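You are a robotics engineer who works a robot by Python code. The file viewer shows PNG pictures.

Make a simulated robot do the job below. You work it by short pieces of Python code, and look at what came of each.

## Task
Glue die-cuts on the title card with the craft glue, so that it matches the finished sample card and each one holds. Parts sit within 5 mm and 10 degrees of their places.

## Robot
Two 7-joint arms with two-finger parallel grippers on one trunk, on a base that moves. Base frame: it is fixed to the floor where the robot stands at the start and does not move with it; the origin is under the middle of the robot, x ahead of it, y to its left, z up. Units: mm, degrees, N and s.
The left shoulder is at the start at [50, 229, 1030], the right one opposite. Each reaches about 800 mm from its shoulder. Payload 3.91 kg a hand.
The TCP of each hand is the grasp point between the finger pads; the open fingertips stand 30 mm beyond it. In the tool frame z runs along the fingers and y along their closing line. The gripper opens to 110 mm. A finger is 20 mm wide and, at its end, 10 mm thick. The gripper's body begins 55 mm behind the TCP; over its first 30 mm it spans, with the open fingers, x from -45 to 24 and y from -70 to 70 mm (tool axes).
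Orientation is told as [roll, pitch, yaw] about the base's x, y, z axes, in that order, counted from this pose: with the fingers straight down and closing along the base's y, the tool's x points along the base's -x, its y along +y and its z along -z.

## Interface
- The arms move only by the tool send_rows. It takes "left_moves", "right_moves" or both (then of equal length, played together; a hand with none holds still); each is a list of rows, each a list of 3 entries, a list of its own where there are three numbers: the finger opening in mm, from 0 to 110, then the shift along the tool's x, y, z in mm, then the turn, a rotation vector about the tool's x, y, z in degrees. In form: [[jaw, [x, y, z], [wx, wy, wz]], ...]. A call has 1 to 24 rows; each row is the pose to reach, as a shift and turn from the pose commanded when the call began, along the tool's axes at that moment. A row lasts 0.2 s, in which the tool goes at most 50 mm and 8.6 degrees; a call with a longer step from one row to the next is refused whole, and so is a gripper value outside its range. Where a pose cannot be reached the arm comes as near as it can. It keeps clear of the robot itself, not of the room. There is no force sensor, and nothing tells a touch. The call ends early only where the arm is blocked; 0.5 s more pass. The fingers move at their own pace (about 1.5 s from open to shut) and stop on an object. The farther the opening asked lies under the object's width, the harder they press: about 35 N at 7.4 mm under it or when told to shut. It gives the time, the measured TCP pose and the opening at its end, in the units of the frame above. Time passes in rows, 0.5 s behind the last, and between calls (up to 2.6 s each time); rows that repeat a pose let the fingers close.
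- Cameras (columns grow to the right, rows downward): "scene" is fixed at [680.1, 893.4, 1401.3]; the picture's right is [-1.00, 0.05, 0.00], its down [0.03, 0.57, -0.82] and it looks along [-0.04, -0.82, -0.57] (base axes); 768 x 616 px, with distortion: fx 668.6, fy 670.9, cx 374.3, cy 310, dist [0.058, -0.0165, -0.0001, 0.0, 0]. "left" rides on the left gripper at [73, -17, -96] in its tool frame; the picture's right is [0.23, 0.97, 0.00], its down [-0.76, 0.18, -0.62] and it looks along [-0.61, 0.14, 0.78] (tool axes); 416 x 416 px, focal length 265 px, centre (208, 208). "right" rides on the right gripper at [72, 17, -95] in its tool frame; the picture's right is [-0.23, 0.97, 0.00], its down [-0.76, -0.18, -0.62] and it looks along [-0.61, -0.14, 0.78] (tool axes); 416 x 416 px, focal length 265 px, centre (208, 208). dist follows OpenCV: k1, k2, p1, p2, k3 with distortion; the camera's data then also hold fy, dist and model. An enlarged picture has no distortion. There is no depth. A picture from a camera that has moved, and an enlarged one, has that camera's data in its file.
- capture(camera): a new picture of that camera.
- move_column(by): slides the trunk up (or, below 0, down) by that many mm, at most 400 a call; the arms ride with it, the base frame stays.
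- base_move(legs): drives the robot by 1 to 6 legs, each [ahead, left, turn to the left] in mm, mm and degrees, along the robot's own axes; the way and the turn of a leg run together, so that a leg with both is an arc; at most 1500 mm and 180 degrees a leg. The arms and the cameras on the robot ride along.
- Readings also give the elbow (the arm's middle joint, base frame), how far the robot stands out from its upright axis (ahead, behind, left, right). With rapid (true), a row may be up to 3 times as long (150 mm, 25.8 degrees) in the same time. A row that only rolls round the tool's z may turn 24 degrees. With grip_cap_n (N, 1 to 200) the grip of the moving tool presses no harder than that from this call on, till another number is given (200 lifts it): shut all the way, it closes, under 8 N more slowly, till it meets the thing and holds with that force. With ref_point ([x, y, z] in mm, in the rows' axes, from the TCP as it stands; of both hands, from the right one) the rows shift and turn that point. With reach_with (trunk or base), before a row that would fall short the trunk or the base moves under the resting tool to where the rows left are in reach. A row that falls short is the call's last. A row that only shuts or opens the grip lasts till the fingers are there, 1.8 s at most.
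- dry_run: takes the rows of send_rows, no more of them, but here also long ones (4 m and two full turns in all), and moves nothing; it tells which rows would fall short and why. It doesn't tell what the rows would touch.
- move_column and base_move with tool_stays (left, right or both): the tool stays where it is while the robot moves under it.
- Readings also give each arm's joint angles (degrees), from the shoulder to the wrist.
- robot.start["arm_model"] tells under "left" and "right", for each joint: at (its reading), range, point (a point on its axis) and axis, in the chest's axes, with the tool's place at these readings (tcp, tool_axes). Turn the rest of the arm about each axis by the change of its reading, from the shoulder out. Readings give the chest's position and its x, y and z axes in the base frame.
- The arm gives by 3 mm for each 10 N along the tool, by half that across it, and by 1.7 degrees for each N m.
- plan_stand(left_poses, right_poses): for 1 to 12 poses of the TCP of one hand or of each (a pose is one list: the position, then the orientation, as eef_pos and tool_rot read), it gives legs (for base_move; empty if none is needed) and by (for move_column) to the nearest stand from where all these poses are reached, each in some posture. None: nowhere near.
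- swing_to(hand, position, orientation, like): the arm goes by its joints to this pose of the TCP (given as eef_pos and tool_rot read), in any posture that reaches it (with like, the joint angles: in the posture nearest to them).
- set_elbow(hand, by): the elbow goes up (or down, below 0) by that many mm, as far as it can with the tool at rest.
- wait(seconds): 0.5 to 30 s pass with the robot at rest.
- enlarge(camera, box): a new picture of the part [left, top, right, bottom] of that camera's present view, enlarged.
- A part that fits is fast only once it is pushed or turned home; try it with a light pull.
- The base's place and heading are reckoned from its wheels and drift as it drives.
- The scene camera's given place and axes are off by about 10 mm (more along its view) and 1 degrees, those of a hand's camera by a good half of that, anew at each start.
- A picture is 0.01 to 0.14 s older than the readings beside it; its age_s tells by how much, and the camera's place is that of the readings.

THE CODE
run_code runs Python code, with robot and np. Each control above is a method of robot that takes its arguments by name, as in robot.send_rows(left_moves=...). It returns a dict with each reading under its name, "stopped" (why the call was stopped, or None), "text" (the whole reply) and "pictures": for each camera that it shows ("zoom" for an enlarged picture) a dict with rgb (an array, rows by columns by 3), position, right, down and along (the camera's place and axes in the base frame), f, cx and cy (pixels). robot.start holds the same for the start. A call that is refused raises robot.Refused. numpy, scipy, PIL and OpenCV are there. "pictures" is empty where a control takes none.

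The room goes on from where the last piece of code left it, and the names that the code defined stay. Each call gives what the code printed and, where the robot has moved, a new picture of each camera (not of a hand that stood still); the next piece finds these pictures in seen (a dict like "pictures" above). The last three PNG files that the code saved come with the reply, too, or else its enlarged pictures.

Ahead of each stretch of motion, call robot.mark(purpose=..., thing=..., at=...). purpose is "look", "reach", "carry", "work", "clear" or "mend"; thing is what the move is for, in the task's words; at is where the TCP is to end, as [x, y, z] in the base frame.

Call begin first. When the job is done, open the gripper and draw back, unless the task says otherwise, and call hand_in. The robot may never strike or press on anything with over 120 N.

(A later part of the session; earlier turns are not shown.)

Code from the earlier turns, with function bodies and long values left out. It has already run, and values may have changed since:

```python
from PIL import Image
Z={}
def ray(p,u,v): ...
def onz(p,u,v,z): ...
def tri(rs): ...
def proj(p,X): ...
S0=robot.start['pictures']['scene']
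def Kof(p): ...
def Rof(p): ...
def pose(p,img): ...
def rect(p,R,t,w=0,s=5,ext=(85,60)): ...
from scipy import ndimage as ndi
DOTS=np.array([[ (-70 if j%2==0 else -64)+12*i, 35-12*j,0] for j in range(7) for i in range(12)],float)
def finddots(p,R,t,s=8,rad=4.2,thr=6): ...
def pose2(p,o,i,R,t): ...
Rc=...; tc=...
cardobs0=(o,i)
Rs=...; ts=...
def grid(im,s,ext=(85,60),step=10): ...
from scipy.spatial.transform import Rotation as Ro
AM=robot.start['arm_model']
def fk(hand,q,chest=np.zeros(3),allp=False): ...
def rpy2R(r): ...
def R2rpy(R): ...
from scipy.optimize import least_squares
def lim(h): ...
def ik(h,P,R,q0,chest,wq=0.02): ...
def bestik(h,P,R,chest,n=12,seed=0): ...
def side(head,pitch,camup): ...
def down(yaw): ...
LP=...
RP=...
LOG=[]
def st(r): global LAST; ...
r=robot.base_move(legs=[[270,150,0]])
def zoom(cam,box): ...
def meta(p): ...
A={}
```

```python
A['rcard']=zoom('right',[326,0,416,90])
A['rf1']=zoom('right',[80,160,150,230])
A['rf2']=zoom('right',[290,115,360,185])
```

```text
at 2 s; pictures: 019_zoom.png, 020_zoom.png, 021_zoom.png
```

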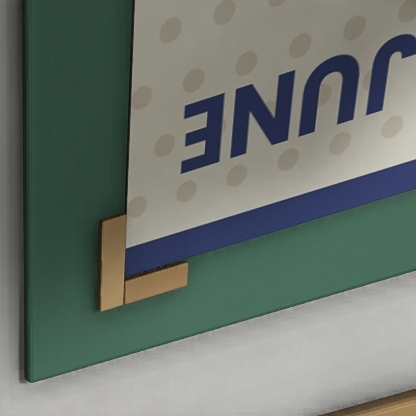

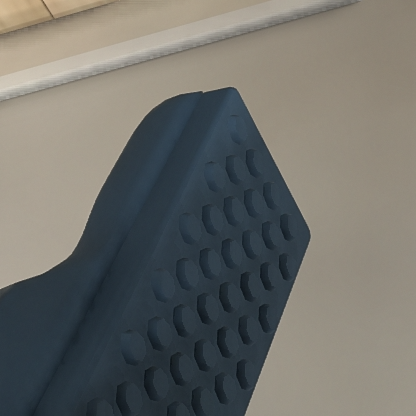

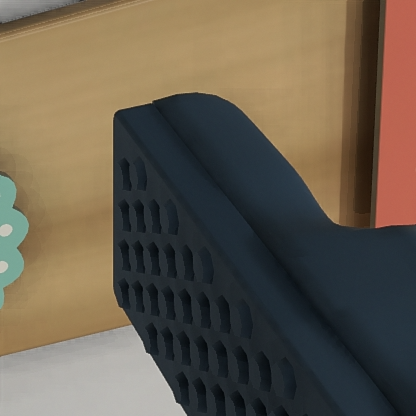

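```python
A['rb']=zoom('right',[222,12,292,82])
A['rd']=zoom('right',[228,115,308,195])
A['sf']=zoom('scene',[376,290,504,393])
```

```text
at 2 s; pictures: 022_zoom.png, 023_zoom.png, 024_zoom.png
```

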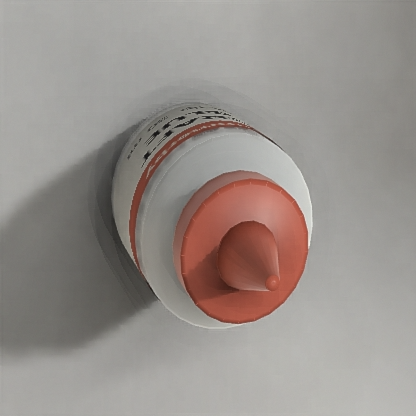

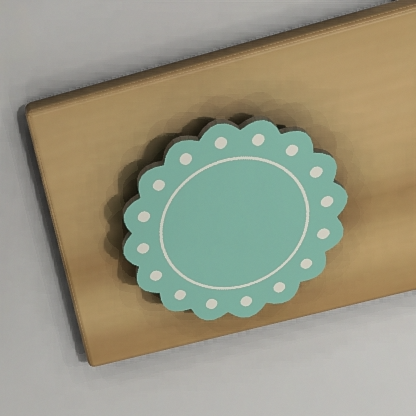

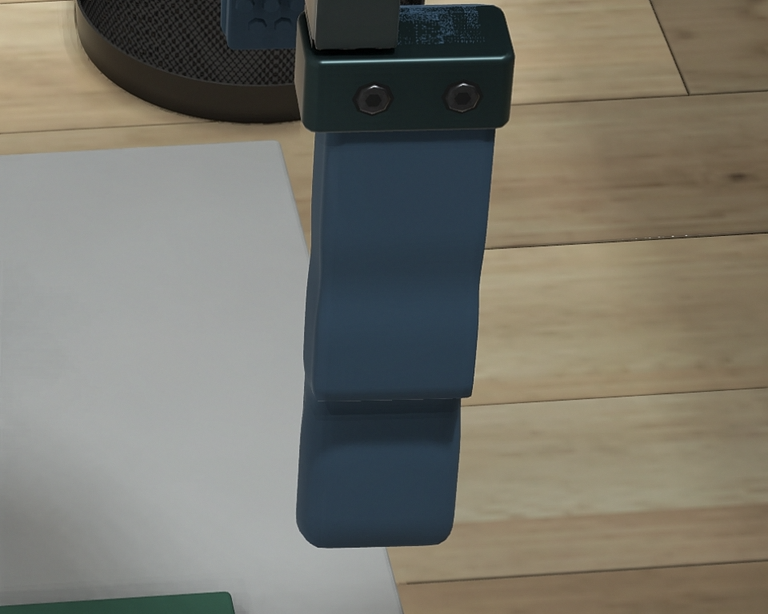

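```python
def mount(p): return p['R'].T@(p['position']-p['P']), Rof(p)@p['R']   # cam pos in tool, rows = cam axes in tool
MO={'left':mount(A['lcard']),'right':mount(A['rcard'])}
for k in MO:
    u,s,vt=np.linalg.svd(MO[k][1]);MO[k]=(MO[k][0],u@vt);print(k,MO[k][0],np.round(MO[k][1],4).tolist())
u,s,vt=np.linalg.svd(Rof(S0));MO['scene']=(np.array(S0['position']),u@vt)
def tproj(p,x): return proj(p,p['P']+p['R']@np.array(x,float))
for n,y in (('lf1',-55),('lf2',55),('rf1',-55),('rf2',55)):
    print(n,tproj(A[n],[10,y,30]),tproj(A[n],[-10,y,30]))
# first card pose in the left picture
Rl,tl,e=pose(A['lcard'],[(348,333),(61,283),(36,70),(377,134)]);print(tl,e)
def finddots2(p,R,t,s=8,rad=4.4,thr=0.04):
    im=rect(p,R,t,s=s).astype(float); g=ndi.gaussian_filter(im[...,2],2.0)
    out=[]
    for d in DOTS:
        if abs(d[0])>72: continue
        cx=(d[0]+85)*s;cy=(60-d[1])*s;r=int(rad*s)
        for it in range(4):
            x0,y0=int(round(cx)),int(round(cy))
            pa=g[y0-r:y0+r+1,x0-r:x0+r+1];yy,xx=np.mgrid[-r:r+1,-r:r+1];rr=np.hypot(xx,yy)/s
            if pa.shape!=rr.shape or pa.min()<8: break
            ring=(rr>3.4)&(rr<rad);inn=rr<1.2
            co=np.linalg.lstsq(np.c_[np.ones(ring.sum()),xx[ring],yy[ring]],pa[ring],rcond=None)[0]
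            pa=pa/(co[0]+co[1]*xx+co[2]*yy)
            fg=np.median(pa[inn])
            if 1-fg<thr: break
            m=(pa<(1+fg)/2)&(rr<rad)
            cx=x0+xx[m].mean();cy=y0+yy[m].mean()
        else:
            a=m.sum()/s/s
            if pa[ring].std()<0.2*(1-fg) and 13<a<24 and fg>0.68 and pa[rr<1.6].std()<0.2*(1-fg):
                X=t+R@np.array([cx/s-85,60-cy/s,0]); out.append((d,proj(p,X)))
    return np.array([o[0] for o in out]),np.array([o[1] for o in out])
for it in range(2):
    o,i=finddots2(A['lcard'],Rl,tl);Rl,tl,e=pose2(A['lcard'],o,i,Rl,tl);print(len(o),np.round(Rl,4).tolist(),tl,e)
lobs=(o,i)
Image.fromarray(grid(rect(A['lcard'],Rl,tl,s=5),5)).save('a.png')
Image.fromarray(grid(rect(A['rcard'],Rl,tl,s=5),5)).save('b.png')
Image.fromarray(grid(rect(Z['card'],Rc,tc,s=5),5)).save('c.png')
```

```text
left [ 71.7 -16.6 -94.9] [[0.2278, 0.9737, 0.0002], [-0.7631, 0.1787, -0.6211], [-0.6048, 0.1413, 0.7837]]
right [ 71.8  17.3 -95.8] [[-0.2282, 0.9736, -0.0006], [-0.7636, -0.1793, -0.6202], [-0.604, -0.1411, 0.7844]]
lf1 [314.2  98.9] [316.9 307.2]
lf2 [146.6  63.5] [ 54.5 231.1]
rf1 [152.7  92. ] [244.5 258.9]
rf2 [124.9  98.3] [123.5 305.4]
[662.1 339.7 811. ] [[-1.3 -0.6]
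 [ 1.6  1.9]
 [-0.3 -1.7]
 [ 0.   0.6]]
76 [[0.0525, 0.9986, 0.0012], [-0.9986, 0.0525, -0.0051], [-0.0052, -0.001, 1.0]] [662.4 339.8 809.5] 0.07714367184834132
78 [[0.0525, 0.9986, 0.0016], [-0.9986, 0.0525, -0.0052], [-0.0054, -0.0013, 1.0]] [662.4 339.8 809.5] 0.07394820134559889
at 2 s; pictures: a.png, b.png, c.png
```

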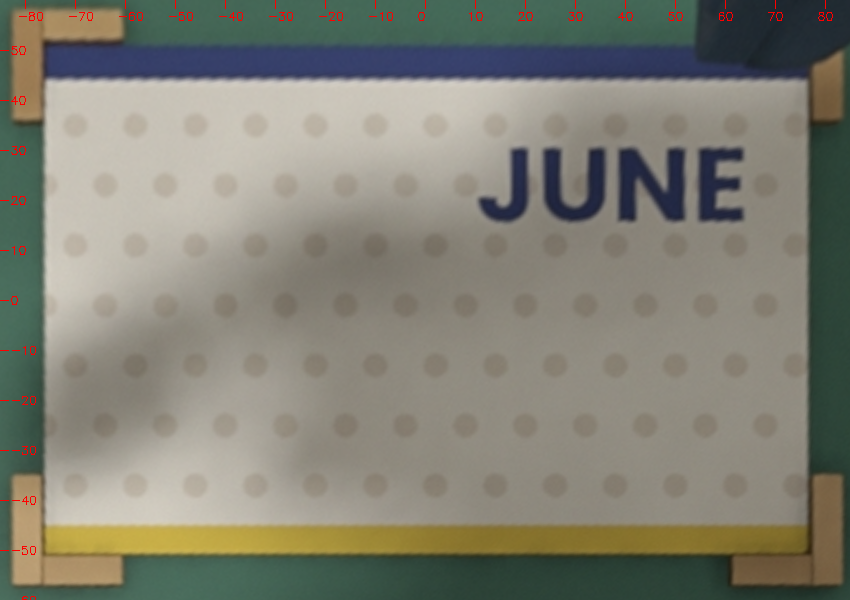

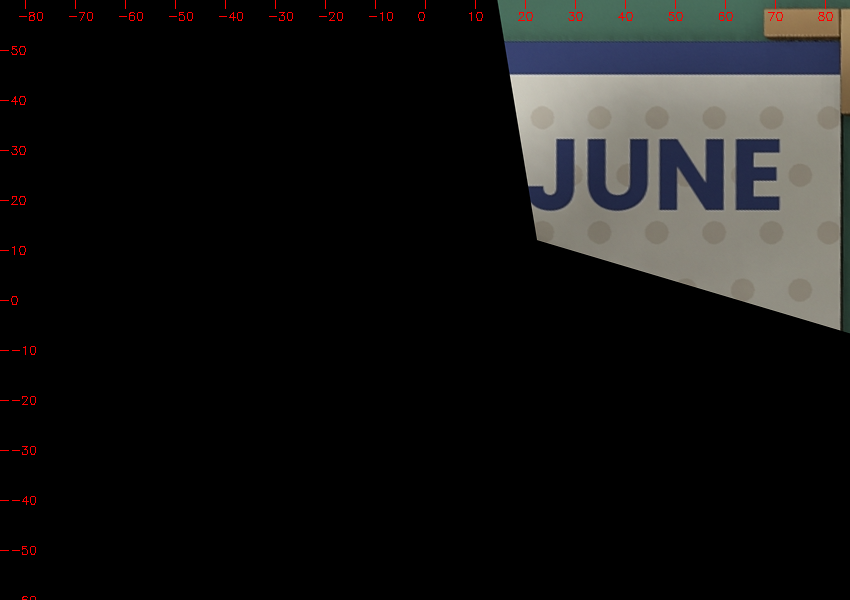

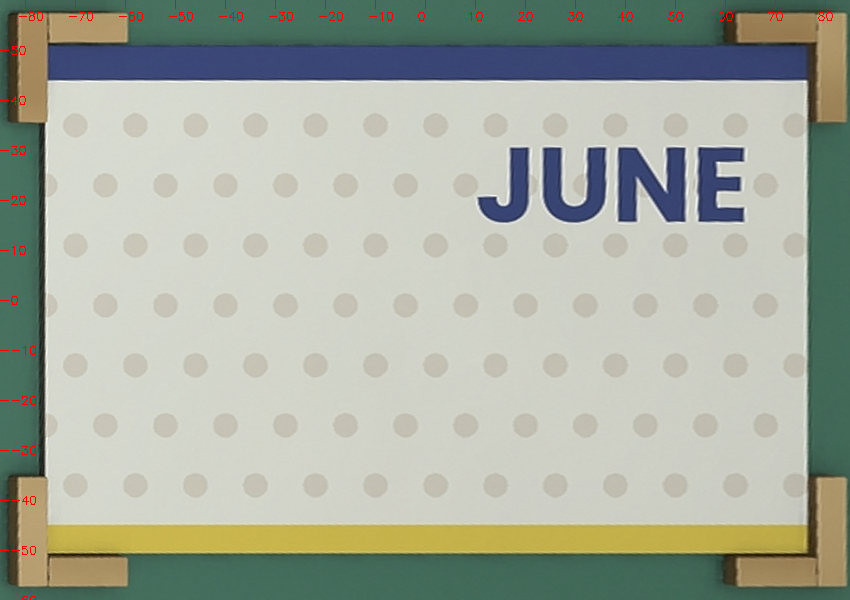

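```python
o=np.array([[26,35,0],[74,35,0],[74,11,0],[26,11,0],[68,-1,0]],float)
i=np.array([proj(A['rcard'],tl+Rl@np.array([(x-425)/5,(300-y)/5,0])) for x,y in [(600,118),(829,118),(829,232),(600,232),(800,290)]])
Rr,tr,e=pose2(A['rcard'],o,i,Rl,tl)
robs=finddots2(A['rcard'],Rr,tr);print(len(robs[0]),pose2(A['rcard'],*robs,Rr,tr))
def blob(p,uv,r,ch=0,sign=1):
    g=ndi.gaussian_filter(p['rgb'][...,ch].astype(float),0.7)*sign;x,y=uv
    for it in range(4):
        x0,y0=int(round(x)),int(round(y));pa=g[y0-r:y0+r+1,x0-r:x0+r+1];yy,xx=np.mgrid[-r:r+1,-r:r+1]
        m=np.hypot(xx,yy)<=r;lo=np.percentile(pa[m],25);hi=pa[m].max();w=np.clip((pa-lo)/(hi-lo)-.35,0,.3)*m
        x=x0+(w*xx).sum()/w.sum();y=y0+(w*yy).sum()/w.sum()
    return np.array([x,y])
dS=[(417,76),(451,78),(479,88),(497,105),(503,125),(494,147),(473,167),(442,181),(406,188),(371,185),(342,175),(324,157),(320,136),(330,115),(352,96),(383,83)]
dS=np.array([blob(Z['board1'],uv,9) for uv in dS])
dR=[(221,143),(258,140),(292,150),(316,172),(327,201),(323,233),(306,263),(279,287),(246,301),(211,304),(180,295),(156,275),(143,248),(143,217),(159,185),(186,159)]
dR=np.array([blob(A['rd'],uv,10) for uv in dR])
for p,d,z in ((Z['board1'],dS,822),(A['rd'],dR,812)):
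    X=np.array([onz(p,*uv,z) for uv in d]);c=X.mean(0);print(c,np.linalg.norm(X-c,axis=1).mean(),np.degrees(np.arctan2(*(X-c)[:,[1,0]].T)))
# doily dot radius on the sample
im=dict(rgb=rect(Z['sample'],Rs,ts,w=3,s=6))
pp=np.array([blob(im,uv,15) for uv in [(290,177),(290,493),(133,335),(448,335)]]);print(pp,(pp[1,1]-pp[0,1])/12,(pp[3,0]-pp[2,0])/12)
```

```text
10 (array([[ 0.1,  1. ,  0. ],
       [-1. ,  0.1, -0. ],
       [-0. , -0. ,  1. ]]), array([668. , 340.3, 793.2]), np.float64(0.058035357886165505))
[823.6 150.5 822. ] 26.48083075583531 [ -87.4 -109.7 -132.2 -154.8 -177.2  160.2  137.7  115.    92.6   70.3
   47.7   25.2    2.8  -19.8  -42.4  -65. ]
[823.8 157.  812. ] 25.706990237244128 [-177.1  160.5  137.8  115.2   92.9   70.5   47.9   25.4    3.   -19.6
  -42.1  -64.7  -87.2 -109.5 -132.1 -154.7]
[[290.3 177. ]
 [289.8 492.4]
 [132.3 334.7]
 [448.  334.7]] 26.283321846367205 26.312308504151716
at 2 s; pictures: none, as the robot has not moved
```

```python
for k in Z:
    Z[k]['cam']='scene' if k not in('l0','l1','l2') else 'left'
POSES={}   # name -> (P,R) readings
OBS=[]     # (pic, posekey, kind, data, px, sigma)
def addpose(key,hand,r=None):
    r=r or LAST;POSES[key]=(np.array(r[hand+'_eef_pos'],float),rpy2R(r[hand+'_tool_rot']))
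addpose('L1','left');addpose('R1','right')
PTS={'tip':np.array([672,152,908.])}
OBS.append((Z['card'],None,'card',cardobs0[0],cardobs0[1],0.5))
OBS.append((A['lcard'],'L1','card',lobs[0],lobs[1],0.4))
OBS.append((A['rcard'],'R1','card',robs[0],robs[1],0.4))
angS=np.radians(-90-22.5*np.arange(16));angR=np.radians(-180-22.5*np.arange(16))
ring=lambda a:np.c_[np.cos(a),np.sin(a),0*a]*26.28
OBS.append((Z['board1'],None,'body:doily',ring(angS),dS,0.5))
OBS.append((A['rd'],'R1','body:doily',ring(angR),dR,0.5))
OBS.append((Z['glue'],None,'pt:tip',None,np.array([[373.5,71.5]]),1.5))
OBS.append((A['rb'],'R1','pt:tip',None,np.array([[272,283.5]]),1.5))
for n,k,y,a,b in (('lf1','L1',-55.05,(303,122),(307,325)),('lf2','L1',55.05,(179,92),(86,258)),('rf1','R1',-54.95,(236,87),(311,238)),('rf2','R1',54.95,(113,110),(114,303))):
    OBS.append((A[n],k,'tool:'+k,np.array([[9.7,y,29.7],[-9.7,y,29.7]]),np.array([a,b],float),4))
OBS.append((A['sf'],None,'tool:L1',np.array([[0,64.3,29.3]]),np.array([[374.,546.5]]),6))
BODY={'card':np.array([662.5,340,808,-87.3]),'doily':np.array([823.6,150.5,817,2.8])}
CAL={'left':np.zeros(6),'right':np.zeros(6),'scene':np.zeros(6)}
def rv(v): return Ro.from_rotvec(np.radians(v)).as_matrix()
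def rz(a): return rv([0,0,a])
def campose(cam,cal,PR=None):
    c,Rm=MO[cam];c=c+cal[:3];Rm=rv(cal[3:])@Rm
    if cam=='scene': return c,Rm
    P,R=PR;return P+R@c,Rm@R.T
def pj(p,c,Rm,X):
    d=(np.atleast_2d(X)-c)@Rm.T
    return np.c_[p['cx']+p['f']*d[:,0]/d[:,2],p['cy']+p['f']*d[:,1]/d[:,2]]
DP={}
def solve(verbose=True,sp=0.5,sr=0.12):
    names=[('c',k,6) for k in CAL]+[('p',k,6) for k in POSES]+[('b',k,4) for k in BODY]+[('x',k,3) for k in PTS]
    src={'c':CAL,'p':DP,'b':BODY,'x':PTS}
    for k in POSES: DP.setdefault(k,np.zeros(6))
    x0=np.concatenate([src[t][k] for t,k,n in names])
    def unpack(x):
        o={'c':{},'p':{},'b':{},'x':{}};i=0
        for t,k,n in names:o[t][k]=x[i:i+n];i+=n
        return o
    def f(x,parts=False):
        o=unpack(x);res=[]
        PR={k:(POSES[k][0]+o['p'][k][:3],rv(o['p'][k][3:])@POSES[k][1]) for k in POSES}
        for p,pk,kind,dat,px,sg in OBS:
            c,Rm=campose(p['cam'],o['c'][p['cam']],PR.get(pk))
            if kind=='card':kind='body:card'
            a,b=kind.split(':')
            if a=='body': v=o['b'][b];X=dat@rz(v[3]).T+v[:3]
            elif a=='pt': X=o['x'][b]
            else: X=dat@PR[b][1].T+PR[b][0]
            res.append(((pj(p,c,Rm,X)-px)/sg).ravel())
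        if parts:return res
        for k,v in o['c'].items(): res.append(v/(np.array([15,15,15,1,1,1]) if k=='scene' else np.array([5,5,5,.6,.6,.6])))
        for k,v in o['p'].items(): res.append(v/np.array([sp]*3+[sr]*3))
        return np.concatenate(res)
    s=least_squares(f,x0,method='lm');o=unpack(s.x);sd=unpack(np.sqrt(np.diag(np.linalg.inv(s.jac.T@s.jac))))
    for t,k,n in names:
        src[t][k]=o[t][k].copy()
        if verbose and (t!='p' or verbose>1): print(t,k,np.round(o[t][k],2).tolist(),'+-',np.round(sd[t][k],2).tolist())
    if verbose: print([(ob[2],ob[1],round(float(np.sqrt((r**2).mean())*ob[5]),2)) for ob,r in zip(OBS,f(s.x,True))])
def fix(p,pk=None):
    q=dict(p);cam=p['cam']
    PR=None
    if cam!='scene':
        PR=(POSES[pk][0]+DP[pk][:3],rv(DP[pk][3:])@POSES[pk][1]) if pk in DP else (POSES[pk] if pk else (p['P'],p['R']))
    c,Rm=campose(cam,CAL[cam],PR);q.update(position=c,right=Rm[0],down=Rm[1],along=Rm[2]);return q
solve(2)
```

```text
c left [-0.89, -0.02, 4.96, -0.09, 0.32, 0.11] +- [0.43, 0.49, 0.4, 0.16, 0.16, 0.12]
c right [6.77, -1.96, -10.69, 0.25, 0.05, -0.03] +- [0.48, 0.54, 0.5, 0.16, 0.17, 0.12]
c scene [-4.59, -3.92, -8.78, 0.13, 0.31, 0.08] +- [1.48, 0.57, 0.88, 0.05, 0.1, 0.08]
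p L1 [-0.05, 0.18, -0.48, -0.05, 0.0, -0.01] +- [0.47, 0.43, 0.45, 0.11, 0.12, 0.11]
p R1 [0.06, -0.17, 0.49, -0.01, -0.02, 0.0] +- [0.47, 0.43, 0.45, 0.11, 0.12, 0.11]
b card [663.04, 337.5, 804.47, -87.09] +- [0.54, 0.49, 0.53, 0.12]
b doily [822.77, 155.16, 816.95, 2.89] +- [0.59, 0.59, 0.59, 0.13]
x tip [672.62, 147.44, 901.68] +- [0.55, 0.47, 0.63]
[('card', None, 0.05), ('card', 'L1', 0.08), ('card', 'R1', 0.08), ('body:doily', None, 0.15), ('body:doily', 'R1', 0.14), ('pt:tip', None, 0.09), ('pt:tip', 'R1', 0.07), ('tool:L1', 'L1', 1.8), ('tool:L1', 'L1', 1.02), ('tool:R1', 'R1', 1.37), ('tool:R1', 'R1', 3.17), ('tool:L1', None, 10.77)]
at 2 s; pictures: none, as the robot has not moved
```

```python
from scipy.spatial.transform import Slerp
from scipy.interpolate import PchipInterpolator, CubicSpline
def flat(p,c,z,half=45,s=8,yaw=0):
    # top view: image right = -y, image up = +x (turned by yaw)
    R=rz(yaw-90);return rect(p,R,np.array([c[0],c[1],z]),s=s,ext=(half,half))
b1=fix(Z['board1']);b2=fix(Z['board2'])
ban=np.array([onz(b1,*uv,817) for uv in [(230,410),(221,470),(536,451),(538,391)]]);print('banner',ban,ban.mean(0))
print('heart notch,tip',onz(b1,379,311,817),onz(b1,443,275,817))
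print('lens',onz(b2,380,248.5,817),[onz(b2,*uv,817) for uv in [(389,316),(459,208)]])
S0['cam']='scene';s0=fix(S0)
for uv in [(423,315),(72,333),(500,612),(353,318)]: print('table',onz(s0,*uv,800))
g=fix(Z['glue']);print('bottle',onz(g,382,530,800),onz(g,311,487,800),onz(g,455,487,800))
CMD={'left':[np.array([606.0,416.6,1064.0]),rpy2R([0,0,-0.42])],'right':[np.array([694.9,89.8,1065.3]),rpy2R([0,0,-0.42])]}
JAW={'left':110,'right':110}
def path(h,wps,n,ease=True):
    """wps: list of (fraction, P, R, jaw); smooth path from the commanded pose, n rows"""
    fr=[0]+[w[0] for w in wps];Ps=np.array([CMD[h][0]]+[w[1] for w in wps],float)
    Rs_=Ro.from_matrix(np.array([CMD[h][1]]+[w[2] for w in wps]));js=[JAW[h]]+[w[3] for w in wps]
    t=np.arange(1,n+1)/n
    if ease:
        a=min(.25,2.5/n);tt=np.linspace(0,1,1001);v=np.clip(np.minimum(tt,1-tt)/a,0.12,1);c=np.cumsum(v);c=(c-c[0])/(c[-1]-c[0]);t=np.interp(t,tt,c)
    P=PchipInterpolator(fr,Ps)(t) if len(fr)>2 else Ps[0]+t[:,None]*(Ps[1]-Ps[0])
    R=Slerp(fr,Rs_)(np.clip(t,0,1)).as_matrix()
    J=[js[min(np.searchsorted(fr,x-1e-9),len(js)-1)] for x in t]
    return list(zip(P,R,J))
def rows(h,ps):
    P0,R0_=CMD[h]
    return [[float(j),(R0_.T@(np.array(P)-P0)).round(3).tolist(),np.degrees(Ro.from_matrix(R0_.T@R).as_rotvec()).round(3).tolist()] for P,R,j in ps]
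def steps(h,ps):
    q=[(CMD[h][0],CMD[h][1],0)]+list(ps)
    return max(np.linalg.norm(np.array(a[0])-b[0]) for a,b in zip(q,q[1:])),max(np.degrees(Ro.from_matrix(a[1].T@b[1]).magnitude()) for a,b in zip(q,q[1:]))
def dry(left=None,right=None):
    kw={h+'_moves':rows(h,p) for h,p in (('left',left),('right',right)) if p}
    print([(h,np.round(steps(h,p),1)) for h,p in (('left',left),('right',right)) if p]);print(robot.dry_run(**kw)['text'])
def go(left=None,right=None,quiet=False,**k):
    global LAST
    kw={h+'_moves':rows(h,p) for h,p in (('left',left),('right',right)) if p}
    r=robot.send_rows(**kw,**k);LAST=r
    for h,p in (('left',left),('right',right)):
        if p:
            CMD[h]=[np.array(p[-1][0],float),p[-1][1]];JAW[h]=p[-1][2]
            e=np.array(r[h+'_eef_pos'])-CMD[h][0];er=np.degrees(Ro.from_matrix(rpy2R(r[h+'_tool_rot'])@CMD[h][1].T).as_rotvec())
            LOG.append((r['t'],h,CMD[h][0].copy(),e,er))
            print('t',r['t'],h,r[h+'_eef_pos'],r[h+'_tool_rot'],'err',e,np.round(er,2).tolist(),'open',r[h+'_opening'],'' if quiet else ('q',r[h+'_joint angles'],'elb',r[h+'_elbow'],'chest',r['chest position']))
    if r['stopped']: print('STOPPED',r['stopped'],r['text']);raise RuntimeError('stopped')
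    return r
BOT=np.array([672.6,147.4,800.]);RB=side(90,6,False);GH=34;GZ=16
PG=BOT+[0,0,GH]-GZ*RB[:,2];print('grasp',PG)
DO=BODY['doily'][:3].copy()
pl=path('left',[(.55,[755,275,1010],down(55),84),(1,[DO[0],DO[1],817+30+22],down(92.9),84)],20)
pr=path('right',[(.8,[676,50,885],RB,60),(1,PG-55*RB[:,2]+[0,0,3],RB,60)],20)
dry(pl,pr)
```

```text
banner [[856.7 271.2 817. ]
 [855.5 293.4 817. ]
 [775.7 290.  817. ]
 [777.  267.6 817. ]] [816.2 280.6 817. ]
heart notch,tip [822.6 234.  817. ] [806.8 219.9 817. ]
lens [809.1 385.8 817. ] [array([804.1, 407.8, 817. ]), array([790.2, 373.1, 817. ])]
table [567.5  65.8 800. ]
table [1082.6   87.2  800. ]
table [544.7 540.8 800. ]
table [674.1  68.7 800. ]
bottle [673.2 163.2 800. ] [687.6 148.5 800. ] [657.9 149.9 800. ]
grasp [672.6 131.5 835.7]
[('left', array([27.4,  5.7])), ('right', array([14.8,  8.3]))]
left hand would fall short: row 11, 12, 13, 14, 15, 16, 17, 18, 19, 20 (row 11: joint 1, 2 at its end (1 is at the shoulder); short by 22.0 mm and 6.0 degrees; another posture of the arm reaches the last pose; with reach_with the robot looks for a place from which the rows are in reach)
right hand would fall short: row 11, 12, 13, 14, 15, 16, 17, 18, 19, 20 (row 11: joint 7 at its end (1 is at the shoulder); short by 7.0 mm and 5.0 degrees; another posture of the arm reaches the last pose; with reach_with the robot looks for a place from which the rows are in reach)
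at 2 s; pictures: scene
```

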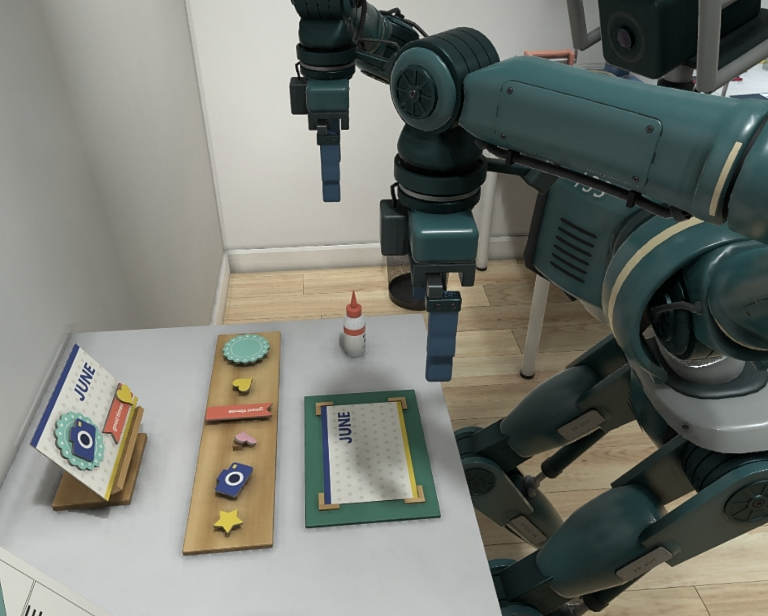

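```python
CH=np.array([283.4,153.4,1030.1]);RCH=rz(-0.42)
def fkw(h,q):
    P,R,pts=fk(h,q,allp=True);return CH+RCH@P,RCH@R,[CH+RCH@p for p in pts]
def ikw(h,P,R,q0,wq=0.02): return ik(h,RCH.T@(np.array(P)-CH),RCH.T@R,q0,np.zeros(3),wq)
def hull(h,jaw):
    s=1 if h=='right' else -1
    pts=[[x,y*(jaw/2+10),30] for x in(-10,10) for y in(-1,1)]+[[x,y,-55] for x in(-45,24) for y in(-70,70)]+[[x,s*17+y,z] for x,z in((78,-86),(99,-107),(82,-128)) for y in(-15,15)]
    return np.array(pts,float)
def simswing(h,q0,q1,n=10):
    for t in np.linspace(0,1,n+1):
        q=np.array(q0)*(1-t)+np.array(q1)*t;P,R,pts=fkw(h,q);Hh=hull(h,110)@R.T+P
        print(round(t,1),P,'z',np.round(R[:,2],1),'low',Hh[Hh[:,2].argmin()],'ymax',Hh[:,1].max().round(),'elb',pts[3])
qR0=LAST['right_joint angles'];qL0=LAST['left_joint angles']
PR1=np.array([672,45,925.])
qR1,e=ikw('right',PR1,RB,[62,45,-80,112,-35,30,95]);print(qR1,e);simswing('right',qR0,qR1)
PL1=np.array([800,190,935.])
qL1,e=ikw('left',PL1,down(92.9),[96,8,-95,65,-80,85,-31]);print(qL1,e);simswing('left',qL0,qL1)
```

```text
[ 59.8  66.1 -70.9 116.  -20.4  42.2  92.6] 0.004254361769320745
0.0 [ 695.    89.6 1065.7] z [-0. -0. -1.] low [ 705.5  154.6 1035.7] ymax 160.0 elb [ 611.4 -169.4 1127.9]
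0.1 [ 690.2   90.5 1038.3] z [-0.1  0.1 -1. ] low [ 672.7   31.2 1000.9] ymax 159.0 elb [ 610.5 -192.6 1102.2]
0.2 [ 682.9   91.6 1015.7] z [-0.2  0.3 -0.9] low [639.1  46.7 979.7] ymax 154.0 elb [ 605.5 -215.2 1077. ]
0.3 [674.8  92.2 997.9] z [-0.3  0.4 -0.8] low [726.7 126.6 961.1] ymax 142.0 elb [ 596.5 -236.8 1053. ]
0.4 [667.4  91.9 984.3] z [-0.4  0.6 -0.7] low [715.4 109.7 933.2] ymax 126.0 elb [ 583.9 -257.4 1030.9]
0.5 [661.8  90.2 974. ] z [-0.4  0.7 -0.6] low [693.7  94.4 909.2] ymax 127.0 elb [ 568.  -276.8 1011.2]
0.6 [658.8  86.5 965.7] z [-0.4  0.8 -0.5] low [664.8  83.6 893.7] ymax 137.0 elb [ 549.2 -295.   994.5]
0.7 [658.8  80.4 958. ] z [-0.3  0.9 -0.4] low [653.8  83.6 886. ] ymax 135.0 elb [ 528.  -311.7  981.1]
0.8 [661.5  71.7 949.5] z [-0.2  0.9 -0.2] low [627.5  78.2 886. ] ymax 123.0 elb [ 505.  -327.   971.4]
0.9 [666.3  59.9 938.9] z [-0.1  1.  -0.2] low [698.7 -58.7 854.3] ymax 102.0 elb [ 480.9 -340.7  965.7]
1.0 [672.  45. 925.] z [ 0.   1.  -0.1] low [670.  -71.8 837.7] ymax 76.0 elb [ 456.4 -352.7  964. ]
[103.8  14.5 -93.7  73.8 -77.1  93.6 -27.5] 0.002143412092349532
0.0 [ 605.9  416.6 1063.6] z [-0. -0. -1.] low [ 616.3  481.5 1033.6] ymax 487.0 elb [ 382.1  616.  1228.9]
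0.1 [ 618.9  478.5 1066.4] z [ 0.1 -0.2 -1. ] low [ 588.7  528.8 1024.3] ymax 569.0 elb [ 347.8  653.7 1180.2]
0.2 [ 630.8  524.1 1046.7] z [ 0.1 -0.3 -0.9] low [602.4 565.5 994.7] ymax 620.0 elb [ 334.7  679.2 1120.7]
0.3 [ 650.2  543.1 1011.5] z [ 0.2 -0.5 -0.9] low [610.  565.2 955.6] ymax 635.0 elb [ 345.4  691.1 1059.7]
0.4 [679.8 530.4 972.5] z [ 0.1 -0.6 -0.8] low [630.3 536.9 920.2] ymax 616.0 elb [ 378.2  688.8 1007.2]
0.5 [714.8 487.9 941. ] z [ 0.1 -0.7 -0.7] low [657.6 486.  896.8] ymax 570.0 elb [428.  672.6 971.3]
0.6 [746.9 423.7 922.4] z [-0.  -0.7 -0.7] low [683.7 420.6 887.6] ymax 505.0 elb [486.5 643.4 957.5]
0.7 [769.5 350.  915.7] z [-0.1 -0.6 -0.8] low [830.3 327.2 883.8] ymax 431.0 elb [544.3 603.  967.6]
0.8 [781.8 280.3 916.4] z [-0.2 -0.5 -0.9] low [840.5 264.4 877.3] ymax 356.0 elb [592.2 553.6 999.1]
0.9 [789.3 225.1 921.8] z [-0.1 -0.3 -1. ] low [849.5 222.1 881.9] ymax 288.0 elb [ 622.9  497.8 1046.5]
1.0 [800. 190. 935.] z [-0.  0. -1.] low [865.4 183.3 905. ] ymax 238.0 elb [ 632.   438.3 1101.8]
at 2 s; pictures: none, as the robot has not moved
```

```python
def swing(h,P,R,q):
    global LAST
    r=robot.swing_to(hand=h,position=[float(x) for x in P],orientation=[float(x) for x in R2rpy(R)],like=[float(x) for x in q]);LAST=r;st(r)
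    CMD[h]=[np.array(P,float),R]
    print('rot err',np.degrees(Ro.from_matrix(rpy2R(r[h+'_tool_rot'])@R.T).as_rotvec()))
    if r['stopped']: raise RuntimeError(r['text'])
PR1=np.array([672.6,35,925.]);qR1,e=ikw('right',PR1,RB,[60,55,-75,114,-28,35,95]);print(qR1,e,R2rpy(RB))
robot.mark(purpose='reach',thing='craft glue',at=PG.tolist())
swing('right',PR1,RB,qR1)
PL1=np.array([815,166,935.]);qL1,e=ikw('left',PL1,down(92.9),[100,8,-95,65,-80,85,-31]);print(qL1,e)
robot.mark(purpose='reach',thing='doily die-cut',at=[822.8,155.2,844])
swing('left',PL1,down(92.9),qL1)
```

```text
[ 58.8  67.3 -69.7 115.4 -19.9  44.   92. ] 0.0027393936808301884 [ -0. -84.  90.]
t 6.8 | stopped None | left_eef_pos [606.2, 416.7, 1064.4] | left_tool_rot [0.0, -0.1, -0.4] | left_opening 110.1 | left_joint angles [-8.3, 128.8, 37.6, 116.8, -44.4, 92.2, -136.2] | left_elbow [383.4, 617.3, 1227.0] | right_eef_pos [673.0, 36.2, 924.1] | right_tool_rot [0.6, -84.0, 89.4] | right_opening 109.9 | right_joint angles [58.8, 67.2, -69.5, 115.3, -19.8, 44.3, 92.2] | right_elbow [451.8, -356.4, 964.9] | chest position [283.1, 153.2, 1028.7] | robot x, y, heading [280.5, 153.9, -0.8] | 
rot err [ 0.   0.1 -0. ]
[103.8   8.6 -94.7  65.4 -76.5  93.4 -30. ] 0.0010477399868037505
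t 11.8 | stopped None | left_eef_pos [815.3, 165.2, 934.7] | left_tool_rot [0.2, 0.0, 92.8] | left_opening 110.1 | left_joint angles [102.9, 8.5, -93.2, 65.1, -77.7, 94.4, -30.0] | left_elbow [635.9, 404.3, 1098.3] | right_eef_pos [673.0, 36.3, 924.3] | right_tool_rot [-0.7, -84.0, 91.0] | right_opening 109.9 | right_joint angles [58.2, 67.1, -69.1, 115.1, -20.1, 44.4, 92.0] | right_elbow [451.8, -356.4, 964.9] | chest position [283.2, 153.1, 1031.4] | robot x, y, heading [280.5, 153.9, -0.8] | 
rot err [-0.   0.2 -0.1]
at 12 s; pictures: scene, right, left
```

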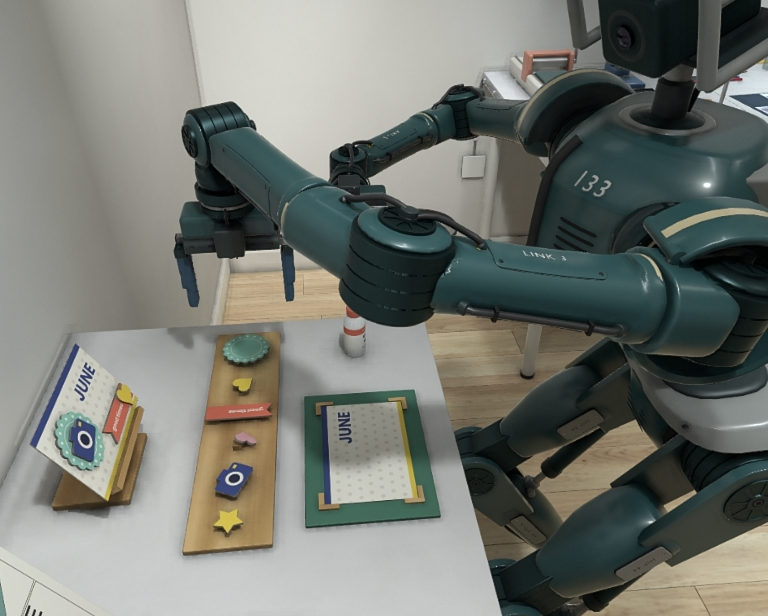

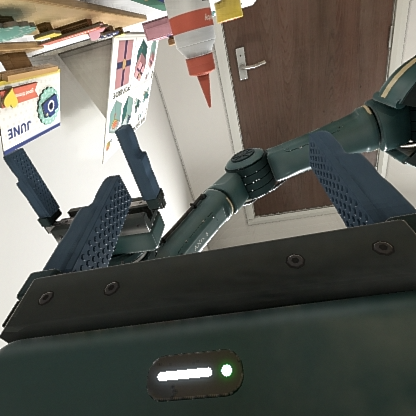

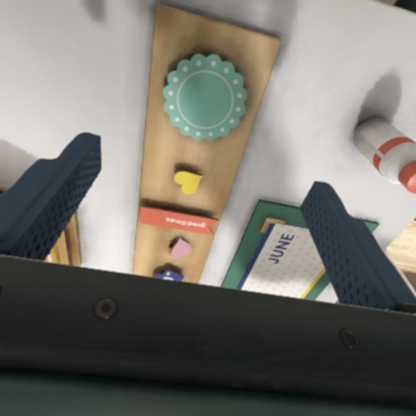

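```python
addpose('L2','left');addpose('R2','right')
A['ld2']=zoom('left',[153,45,257,149])
A['lc2']=zoom('left',[225,200,335,310])
A['rb2']=zoom('right',[135,0,255,120])
A['sf2']=zoom('scene',[170,250,310,370])
A['lh2']=zoom('left',[130,155,230,255])
def doilydots(p,pk,body=None,r=None,ch=0):
    q=fix(p,pk);v=BODY['doily'] if body is None else body;a=np.radians(22.5*np.arange(16));D=ring(a);X=D@rz(v[3]).T+v[:3]
    px=np.array([proj(q,x) for x in X]);r=r or int(0.42*np.linalg.norm(np.diff(px,axis=0),axis=1).min())
    got=np.array([blob(p,uv,r,ch) for uv in px]);return D,got,px
D,got,px=doilydots(A['ld2'],'L2');print(np.c_[px,got-px])
OBS.append((A['ld2'],'L2','body:doily',D,got,0.5))
def carddots(p,pk):
    q=fix(p,pk);v=BODY['card'];return finddots2(q,rz(v[3]),v[:3])
o,i=carddots(A['lc2'],'L2');print(len(o))
OBS.append((A['lc2'],'L2','card',o,i,0.6))
solve(2)
Image.fromarray(A['rb2']['rgb']).save('a.png');Image.fromarray(A['sf2']['rgb']).save('b.png');Image.fromarray(A['lh2']['rgb']).save('c.png')
print(proj(fix(A['rb2'],'R2'),PTS['tip']))
P,R=POSES['L2']
for y in (-55,55):
    print([proj(fix(A['sf2']),P+R@np.array([x,yy,30])) for x in (-10,10) for yy in (y,y+10*np.sign(y))])
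```

```text
[[ 63.6 191.3   7.1   1.2]
 [ 66.8 247.6   6.8   0.7]
 [ 89.6 297.2   6.8   0.4]
 [127.3 333.9   6.3   0.5]
 [174.2 353.9   5.7   0.5]
 [224.4 355.4   5.4   0.4]
 [271.9 338.2   5.3   0.3]
 [310.7 303.9   5.6   0.7]
 [335.1 256.    5.6   1.2]
 [340.4 200.2   5.9   1.8]
 [324.1 144.6   5.9   2.1]
 [286.8  98.9   6.5   2. ]
 [234.1  72.1   7.2   2.2]
 [175.2  70.1   7.7   2.2]
 [121.3  93.3   7.6   2.3]
 [ 82.1 136.6   7.1   1.9]]
55
c left [-0.56, -0.25, 4.85, 0.0, 0.28, 0.1] +- [0.32, 0.36, 0.35, 0.1, 0.11, 0.1]
c right [6.67, -1.87, -10.77, 0.19, 0.08, -0.04] +- [0.45, 0.52, 0.46, 0.14, 0.16, 0.12]
c scene [-4.42, -3.77, -8.95, 0.14, 0.26, 0.06] +- [1.34, 0.48, 0.82, 0.05, 0.09, 0.07]
p L1 [-0.32, 0.26, -0.76, -0.04, 0.09, -0.06] +- [0.44, 0.4, 0.37, 0.09, 0.1, 0.08]
p R1 [-0.25, -0.06, 0.35, -0.0, -0.01, -0.0] +- [0.42, 0.39, 0.43, 0.11, 0.12, 0.11]
p L2 [0.57, -0.2, 0.42, 0.07, -0.01, 0.05] +- [0.38, 0.4, 0.36, 0.1, 0.1, 0.08]
p R2 [0.0, 0.0, 0.0, 0.0, 0.0, 0.0] +- [0.5, 0.5, 0.5, 0.12, 0.12, 0.12]
b card [662.53, 337.7, 804.28, -87.14] +- [0.41, 0.38, 0.44, 0.1]
b doily [822.11, 155.22, 816.68, 2.85] +- [0.4, 0.39, 0.45, 0.11]
x tip [672.07, 147.61, 901.49] +- [0.41, 0.41, 0.55]
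[('card', None, 0.06), ('card', 'L1', 0.08), ('card', 'R1', 0.07), ('body:doily', None, 0.15), ('body:doily', 'R1', 0.14), ('pt:tip', None, 0.26), ('pt:tip', 'R1', 0.18), ('tool:L1', 'L1', 2.78), ('tool:L1', 'L1', 1.59), ('tool:R1', 'R1', 1.26), ('tool:R1', 'R1', 3.16), ('tool:L1', None, 10.74), ('body:doily', 'L2', 0.2), ('card', 'L2', 0.1)]
[256.8 366.5]
[array([172.1, 284.3]), array([131.2, 286.5]), array([181.6, 239.4]), array([141.6, 241.7])]
[array([616.6, 259.4]), array([656.6, 257.2]), array([617.8, 215.4]), array([657. , 213.3])]
at 12 s; pictures: a.png, b.png, c.png
```

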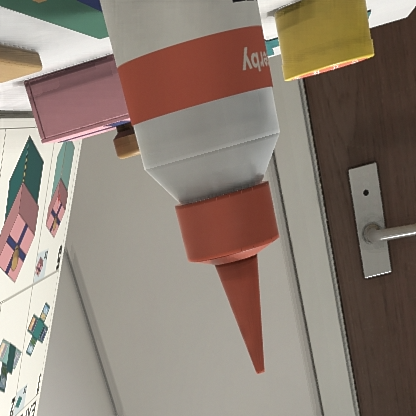

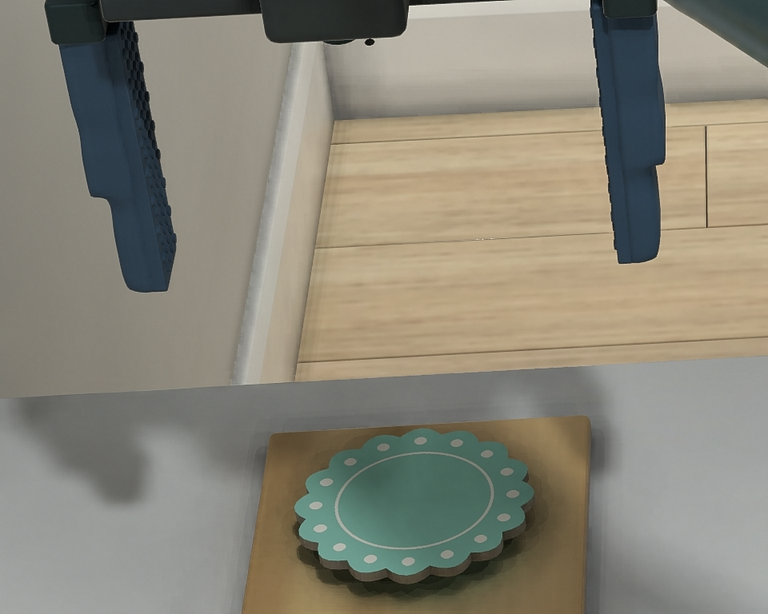

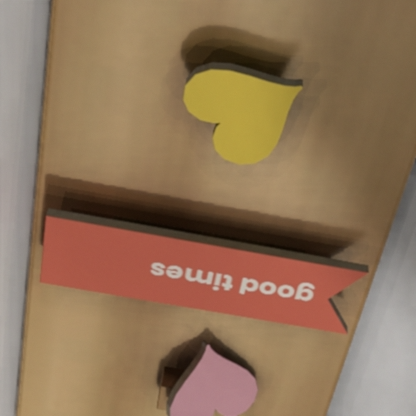

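```python
A['sf2a']=zoom('scene',[170,275,220,315]);A['sf2b']=zoom('scene',[265,270,315,310])
P,R=POSES['L2']
for k,y in (('sf2a',-55.7),('sf2b',55.7)):
    print(A[k]['f'],[proj(fix(A[k]),P+R@np.array([x,yy,30])) for x in (-10,10) for yy in (y,y+10*np.sign(y))])
A['rlf']=zoom('right',[100,112,160,172])
print([proj(fix(A['rlf'],'R2'),P+R@np.array([x,yy,30])) for x in (-10,10) for yy in (55.7,65)])
```

```text
10338.6 [array([431.3, 469.8]), array([308.6, 476.7]), array([460.1, 335.1]), array([339.7, 341.7])]
10284.2 [array([326.4, 470.2]), array([446. , 463.5]), array([329.9, 338.8]), array([447.3, 332.3])]
[array([139.8,  93.3]), array([202.8,  79. ]), array([ 85.6, 138.7]), array([152.8, 123.7])]
at 12 s; pictures: 035_zoom.png, 036_zoom.png, 037_zoom.png
```

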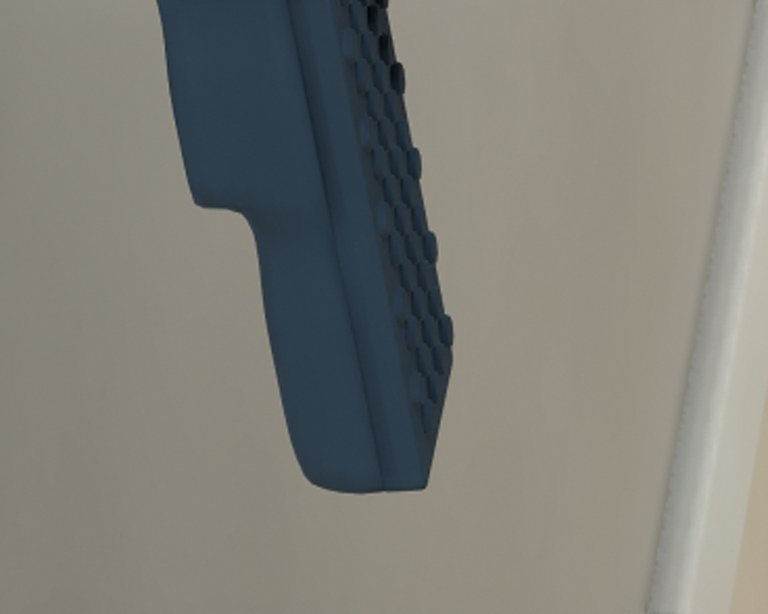

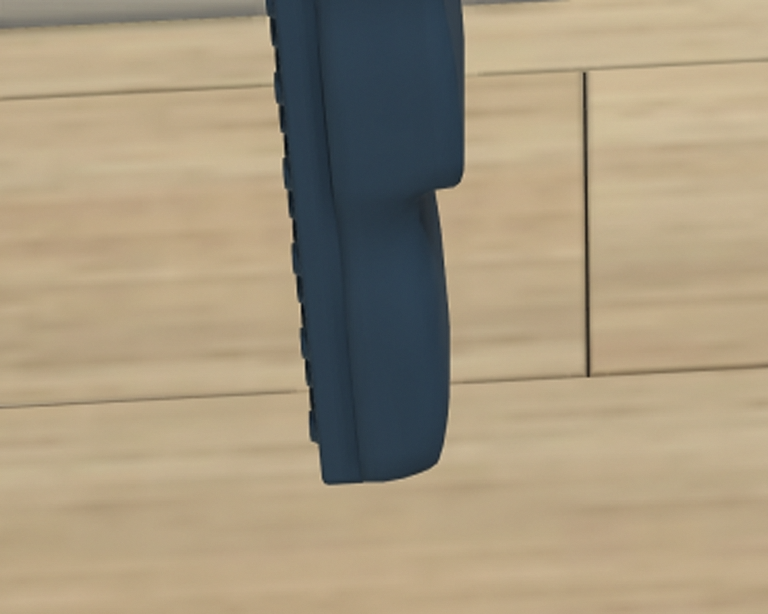

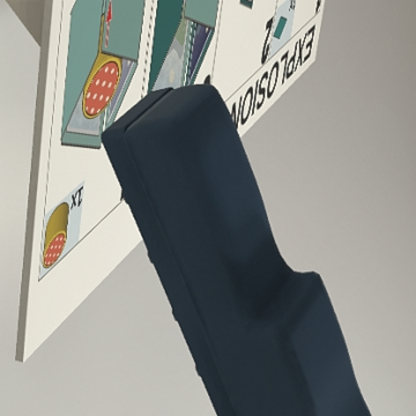

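```python
OBS[:]=[o for o in OBS if not o[2].startswith('tool')]
FX,FY,FZ=9.6,0.8,29.8
for n,k,y,a,b in (('lf1','L1',-55.05-FY,(303,122),(307,325)),('lf2','L1',55.05+FY,(179,92),(86,258)),('rf1','R1',-54.95-FY,(236,87),(311,238)),('rf2','R1',54.95+FY,(113,110),(114,303))):
    OBS.append((A[n],k,'tool:'+k,np.array([[FX,y,FZ],[-FX,y,FZ]]),np.array([a,b],float),3))
OBS.append((A['sf2a'],None,'tool:L2',np.array([[-FX,-55.85,FZ],[FX,-55.85,FZ]]),np.array([[427,489],[452,364.]]),4))
OBS.append((A['sf2b'],None,'tool:L2',np.array([[-FX,55.85,FZ]]),np.array([[324,484.]]),4))
OBS.append((A['rlf'],'R2','tool:L2',np.array([[FX,55.85,FZ]]),np.array([[102,134.]]),3))
OBS.append((A['rb2'],'R2','pt:tip',None,np.array([[260,373.5]]),1.5))
OBS.append((A['sf'],None,'tool:L1',np.array([[0,64.3,28.5]]),np.array([[374.,546.5]]),10))
solve(2)
lh=fix(A['lh2'],'L2');b1=fix(Z['board1']);b2=fix(Z['board2'])
for a,b in (((230,410),(48,215)),((221,470),(41,282)),((536,451),(348,332)),((538,391),(368,269)),((443,275),(302,86)),((379,311),(218,124))):
    print(tri([ray(b1,*a),ray(lh,*b)]))
```

```text
c left [0.45, -0.29, 3.16, 0.01, 0.34, 0.07] +- [0.27, 0.3, 0.23, 0.1, 0.1, 0.09]
c right [7.59, -1.34, -12.46, 0.2, 0.19, -0.02] +- [0.42, 0.49, 0.36, 0.14, 0.15, 0.1]
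c scene [-4.27, -3.84, -7.48, 0.13, 0.21, 0.01] +- [1.3, 0.48, 0.77, 0.05, 0.09, 0.06]
p L1 [0.02, 0.08, -0.8, 0.04, 0.03, -0.04] +- [0.42, 0.39, 0.35, 0.09, 0.1, 0.08]
p R1 [0.04, -0.24, 0.39, 0.04, -0.01, -0.03] +- [0.39, 0.38, 0.39, 0.11, 0.11, 0.1]
p L2 [-0.13, 0.49, 0.14, 0.06, 0.04, 0.05] +- [0.33, 0.37, 0.32, 0.1, 0.09, 0.08]
p R2 [0.07, -0.33, 0.28, 0.03, -0.03, -0.04] +- [0.38, 0.47, 0.38, 0.11, 0.11, 0.11]
b card [662.2, 337.57, 805.85, -87.21] +- [0.39, 0.37, 0.34, 0.09]
b doily [821.56, 154.9, 818.3, 2.79] +- [0.34, 0.36, 0.34, 0.1]
x tip [671.57, 147.59, 903.14] +- [0.33, 0.4, 0.39]
[('card', None, 0.05), ('card', 'L1', 0.08), ('card', 'R1', 0.07), ('body:doily', None, 0.15), ('body:doily', 'R1', 0.14), ('pt:tip', None, 0.51), ('pt:tip', 'R1', 0.19), ('body:doily', 'L2', 0.23), ('card', 'L2', 0.09), ('tool:L1', 'L1', 2.08), ('tool:L1', 'L1', 2.48), ('tool:R1', 'R1', 1.55), ('tool:R1', 'R1', 4.56), ('tool:L2', None, 3.57), ('tool:L2', None, 0.25), ('tool:L2', 'R2', 2.82), ('pt:tip', 'R2', 0.95), ('tool:L1', None, 7.75)]
(array([855.6, 270.7, 818.2]), [np.float64(0.18917977135214759), np.float64(0.1891797713523823)])
(array([854.6, 292.8, 818.1]), [np.float64(0.06965915921001108), np.float64(0.06965915920997409)])
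(array([774.8, 288.9, 817.5]), [np.float64(0.0725798060894934), np.float64(0.0725798060893626)])
(array([776.2, 266.5, 817.5]), [np.float64(0.033928430217000066), np.float64(0.03392843021691514)])
(array([806. , 219.1, 817.9]), [np.float64(0.14233167497460766), np.float64(0.14233167497459479)])
(array([821.7, 233.7, 818.3]), [np.float64(0.12101533077318785), np.float64(0.12101533077312362)])
at 12 s; pictures: none, as the robot has not moved
```

```python
ZP=818.2;ZC=805.85
BOT=np.array([671.6,147.6,801.3]);PG=BOT+[0,0,GH]-GZ*RB[:,2]
DO=BODY['doily'][:3].copy()
PD=np.array([DO[0],DO[1],ZP-3.3+30])
n=12
pl=path('left',[(.6,PD+[0,0,30],down(92.8),80),(1,PD,down(92.8),80)],n)
pr=path('right',[(.55,PG-62*RB[:,2]+[0,0,8],RB,56),(1,PG,RB,56)],n)
dry(pl,pr)
t=robot.dry_run(left_moves=rows('left',pl),right_moves=rows('right',pr))['text']
if 'short' not in t:
    robot.mark(purpose='reach',thing='craft glue and doily die-cut',at=PG.tolist())
    go(pl,pr)
```

```text
[('left', array([11.3,  0. ])), ('right', array([17.6,  0. ]))]
every row is in reach
t 14.7 left [820.9, 155.1, 846.0] [0.2, 0.0, 92.8] err [-0.7  0.2  1.1] [-0.01, 0.2, 0.0] open 79.9 ('q', [94.6, 6.8, -97.1, 64.6, -82.9, 86.1, -29.5], 'elb', [646.3, 398.0, 1053.0], 'chest', [283.2, 153.2, 1031.4])
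t 14.7 right [671.1, 131.8, 838.0] [-1.1, -84.1, 91.5] err [-0.5  0.1  1. ] [0.1, -0.11, 0.41] open 56.2 ('q', [52.4, 49.8, -76.9, 110.0, -27.6, 31.3, 86.0], 'elb', [504.8, -298.6, 902.2], 'chest', [283.2, 153.2, 1031.4])
at 15 s; pictures: scene, right, left
```

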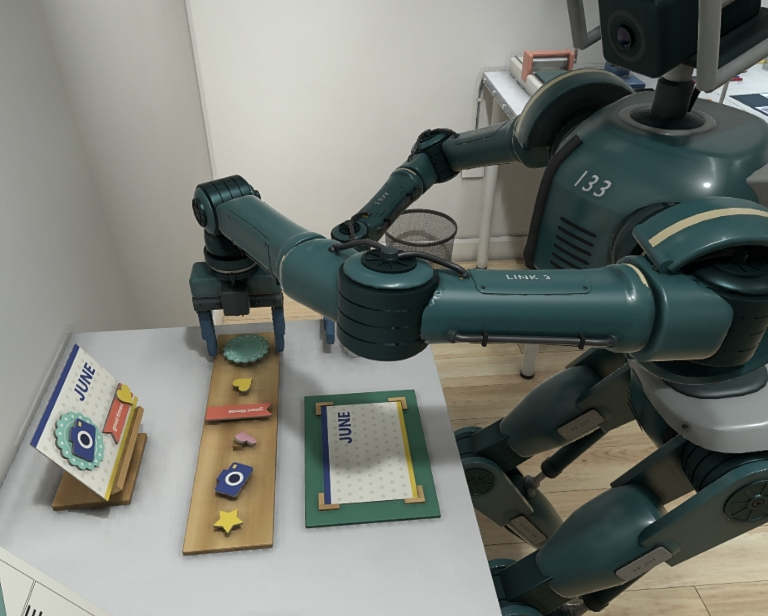

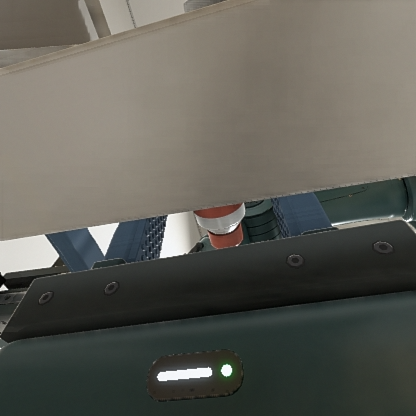

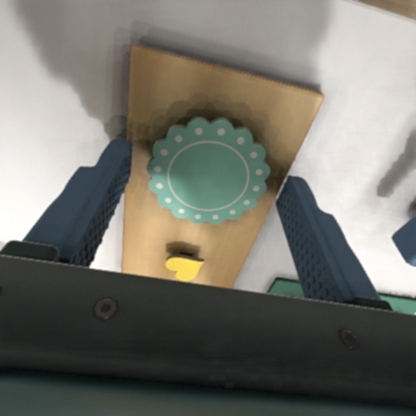

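```python
addpose('L3','left')
A['ld3']=zoom('left',[138,100,278,240])
A['sf3']=zoom('scene',[195,318,295,385])
D,got,px=doilydots(A['ld3'],'L3');print(np.abs(got-px).max())
def intool(p,D,got,v0):
    """pose of a flat part in the tool frame from the hand camera"""
    c,Rm=campose(p['cam'],CAL[p['cam']],(np.zeros(3),np.eye(3)))
    def f(x): return (pj(p,c,Rm,D@(rv(x[3:])@v0[1]).T+v0[0]+x[:3])-got).ravel()
    s=least_squares(f,np.zeros(6));return v0[0]+s.x[:3],rv(s.x[3:])@v0[1],np.sqrt((s.fun**2).mean())
P,R=POSES['L3'];v=BODY['doily']
t,Rr,e=intool(A['ld3'],D,got,(R.T@(v[:3]-P),R.T@rz(v[3])));print('doily top centre in tool',t,np.round(Rr,3).tolist(),e)
OBS.append((A['ld3'],'L3','body:doily',D,got,0.5));solve(2)
for y in (-40.75,40.75): print([proj(fix(A['sf3']),P+DP['L3'][:3]+R@np.array([-FX,y,FZ]))])
```

```text
12.520775861107097
doily top centre in tool [-0.1 -0.9 26. ] [[0.003, -1.0, -0.029], [-1.0, -0.004, 0.028], [-0.028, 0.029, -0.999]] 1.673443168453085
c left [1.14, -0.85, 3.72, 0.39, 0.22, -0.02] +- [0.24, 0.28, 0.22, 0.09, 0.09, 0.08]
c right [7.66, -1.41, -12.51, 0.21, 0.17, -0.05] +- [0.41, 0.48, 0.36, 0.14, 0.14, 0.1]
c scene [-3.82, -3.57, -7.1, 0.13, 0.19, -0.0] +- [1.26, 0.46, 0.76, 0.05, 0.08, 0.06]
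p L1 [-0.3, 0.17, -0.45, -0.09, 0.2, -0.05] +- [0.41, 0.38, 0.33, 0.09, 0.09, 0.07]
p R1 [0.07, -0.13, 0.54, 0.05, -0.01, -0.05] +- [0.38, 0.37, 0.39, 0.11, 0.11, 0.1]
p L2 [-0.13, 0.87, 0.35, -0.22, -0.17, 0.01] +- [0.28, 0.3, 0.28, 0.09, 0.08, 0.07]
p R2 [0.13, -0.33, 0.33, 0.03, -0.03, -0.05] +- [0.37, 0.47, 0.38, 0.11, 0.11, 0.11]
p L3 [0.23, -0.57, -0.76, 0.45, 0.45, 0.0] +- [0.28, 0.3, 0.29, 0.1, 0.1, 0.08]
b card [662.39, 337.93, 806.19, -87.23] +- [0.35, 0.34, 0.31, 0.09]
b doily [821.68, 155.15, 818.58, 2.76] +- [0.29, 0.3, 0.3, 0.09]
x tip [671.65, 147.84, 903.33] +- [0.3, 0.38, 0.37]
[('card', None, 0.05), ('card', 'L1', 0.09), ('card', 'R1', 0.08), ('body:doily', None, 0.15), ('body:doily', 'R1', 0.14), ('pt:tip', None, 0.42), ('pt:tip', 'R1', 0.19), ('body:doily', 'L2', 0.27), ('card', 'L2', 0.1), ('tool:L1', 'L1', 2.45), ('tool:L1', 'L1', 2.77), ('tool:R1', 'R1', 1.59), ('tool:R1', 'R1', 4.65), ('tool:L2', None, 4.51), ('tool:L2', None, 2.46), ('tool:L2', 'R2', 2.59), ('pt:tip', 'R2', 0.8), ('tool:L1', None, 9.07), ('body:doily', 'L3', 1.79)]
[array([162.9, 336.6])]
[array([624.2, 307.8])]
at 15 s; pictures: 042_zoom.png, 043_zoom.png
```

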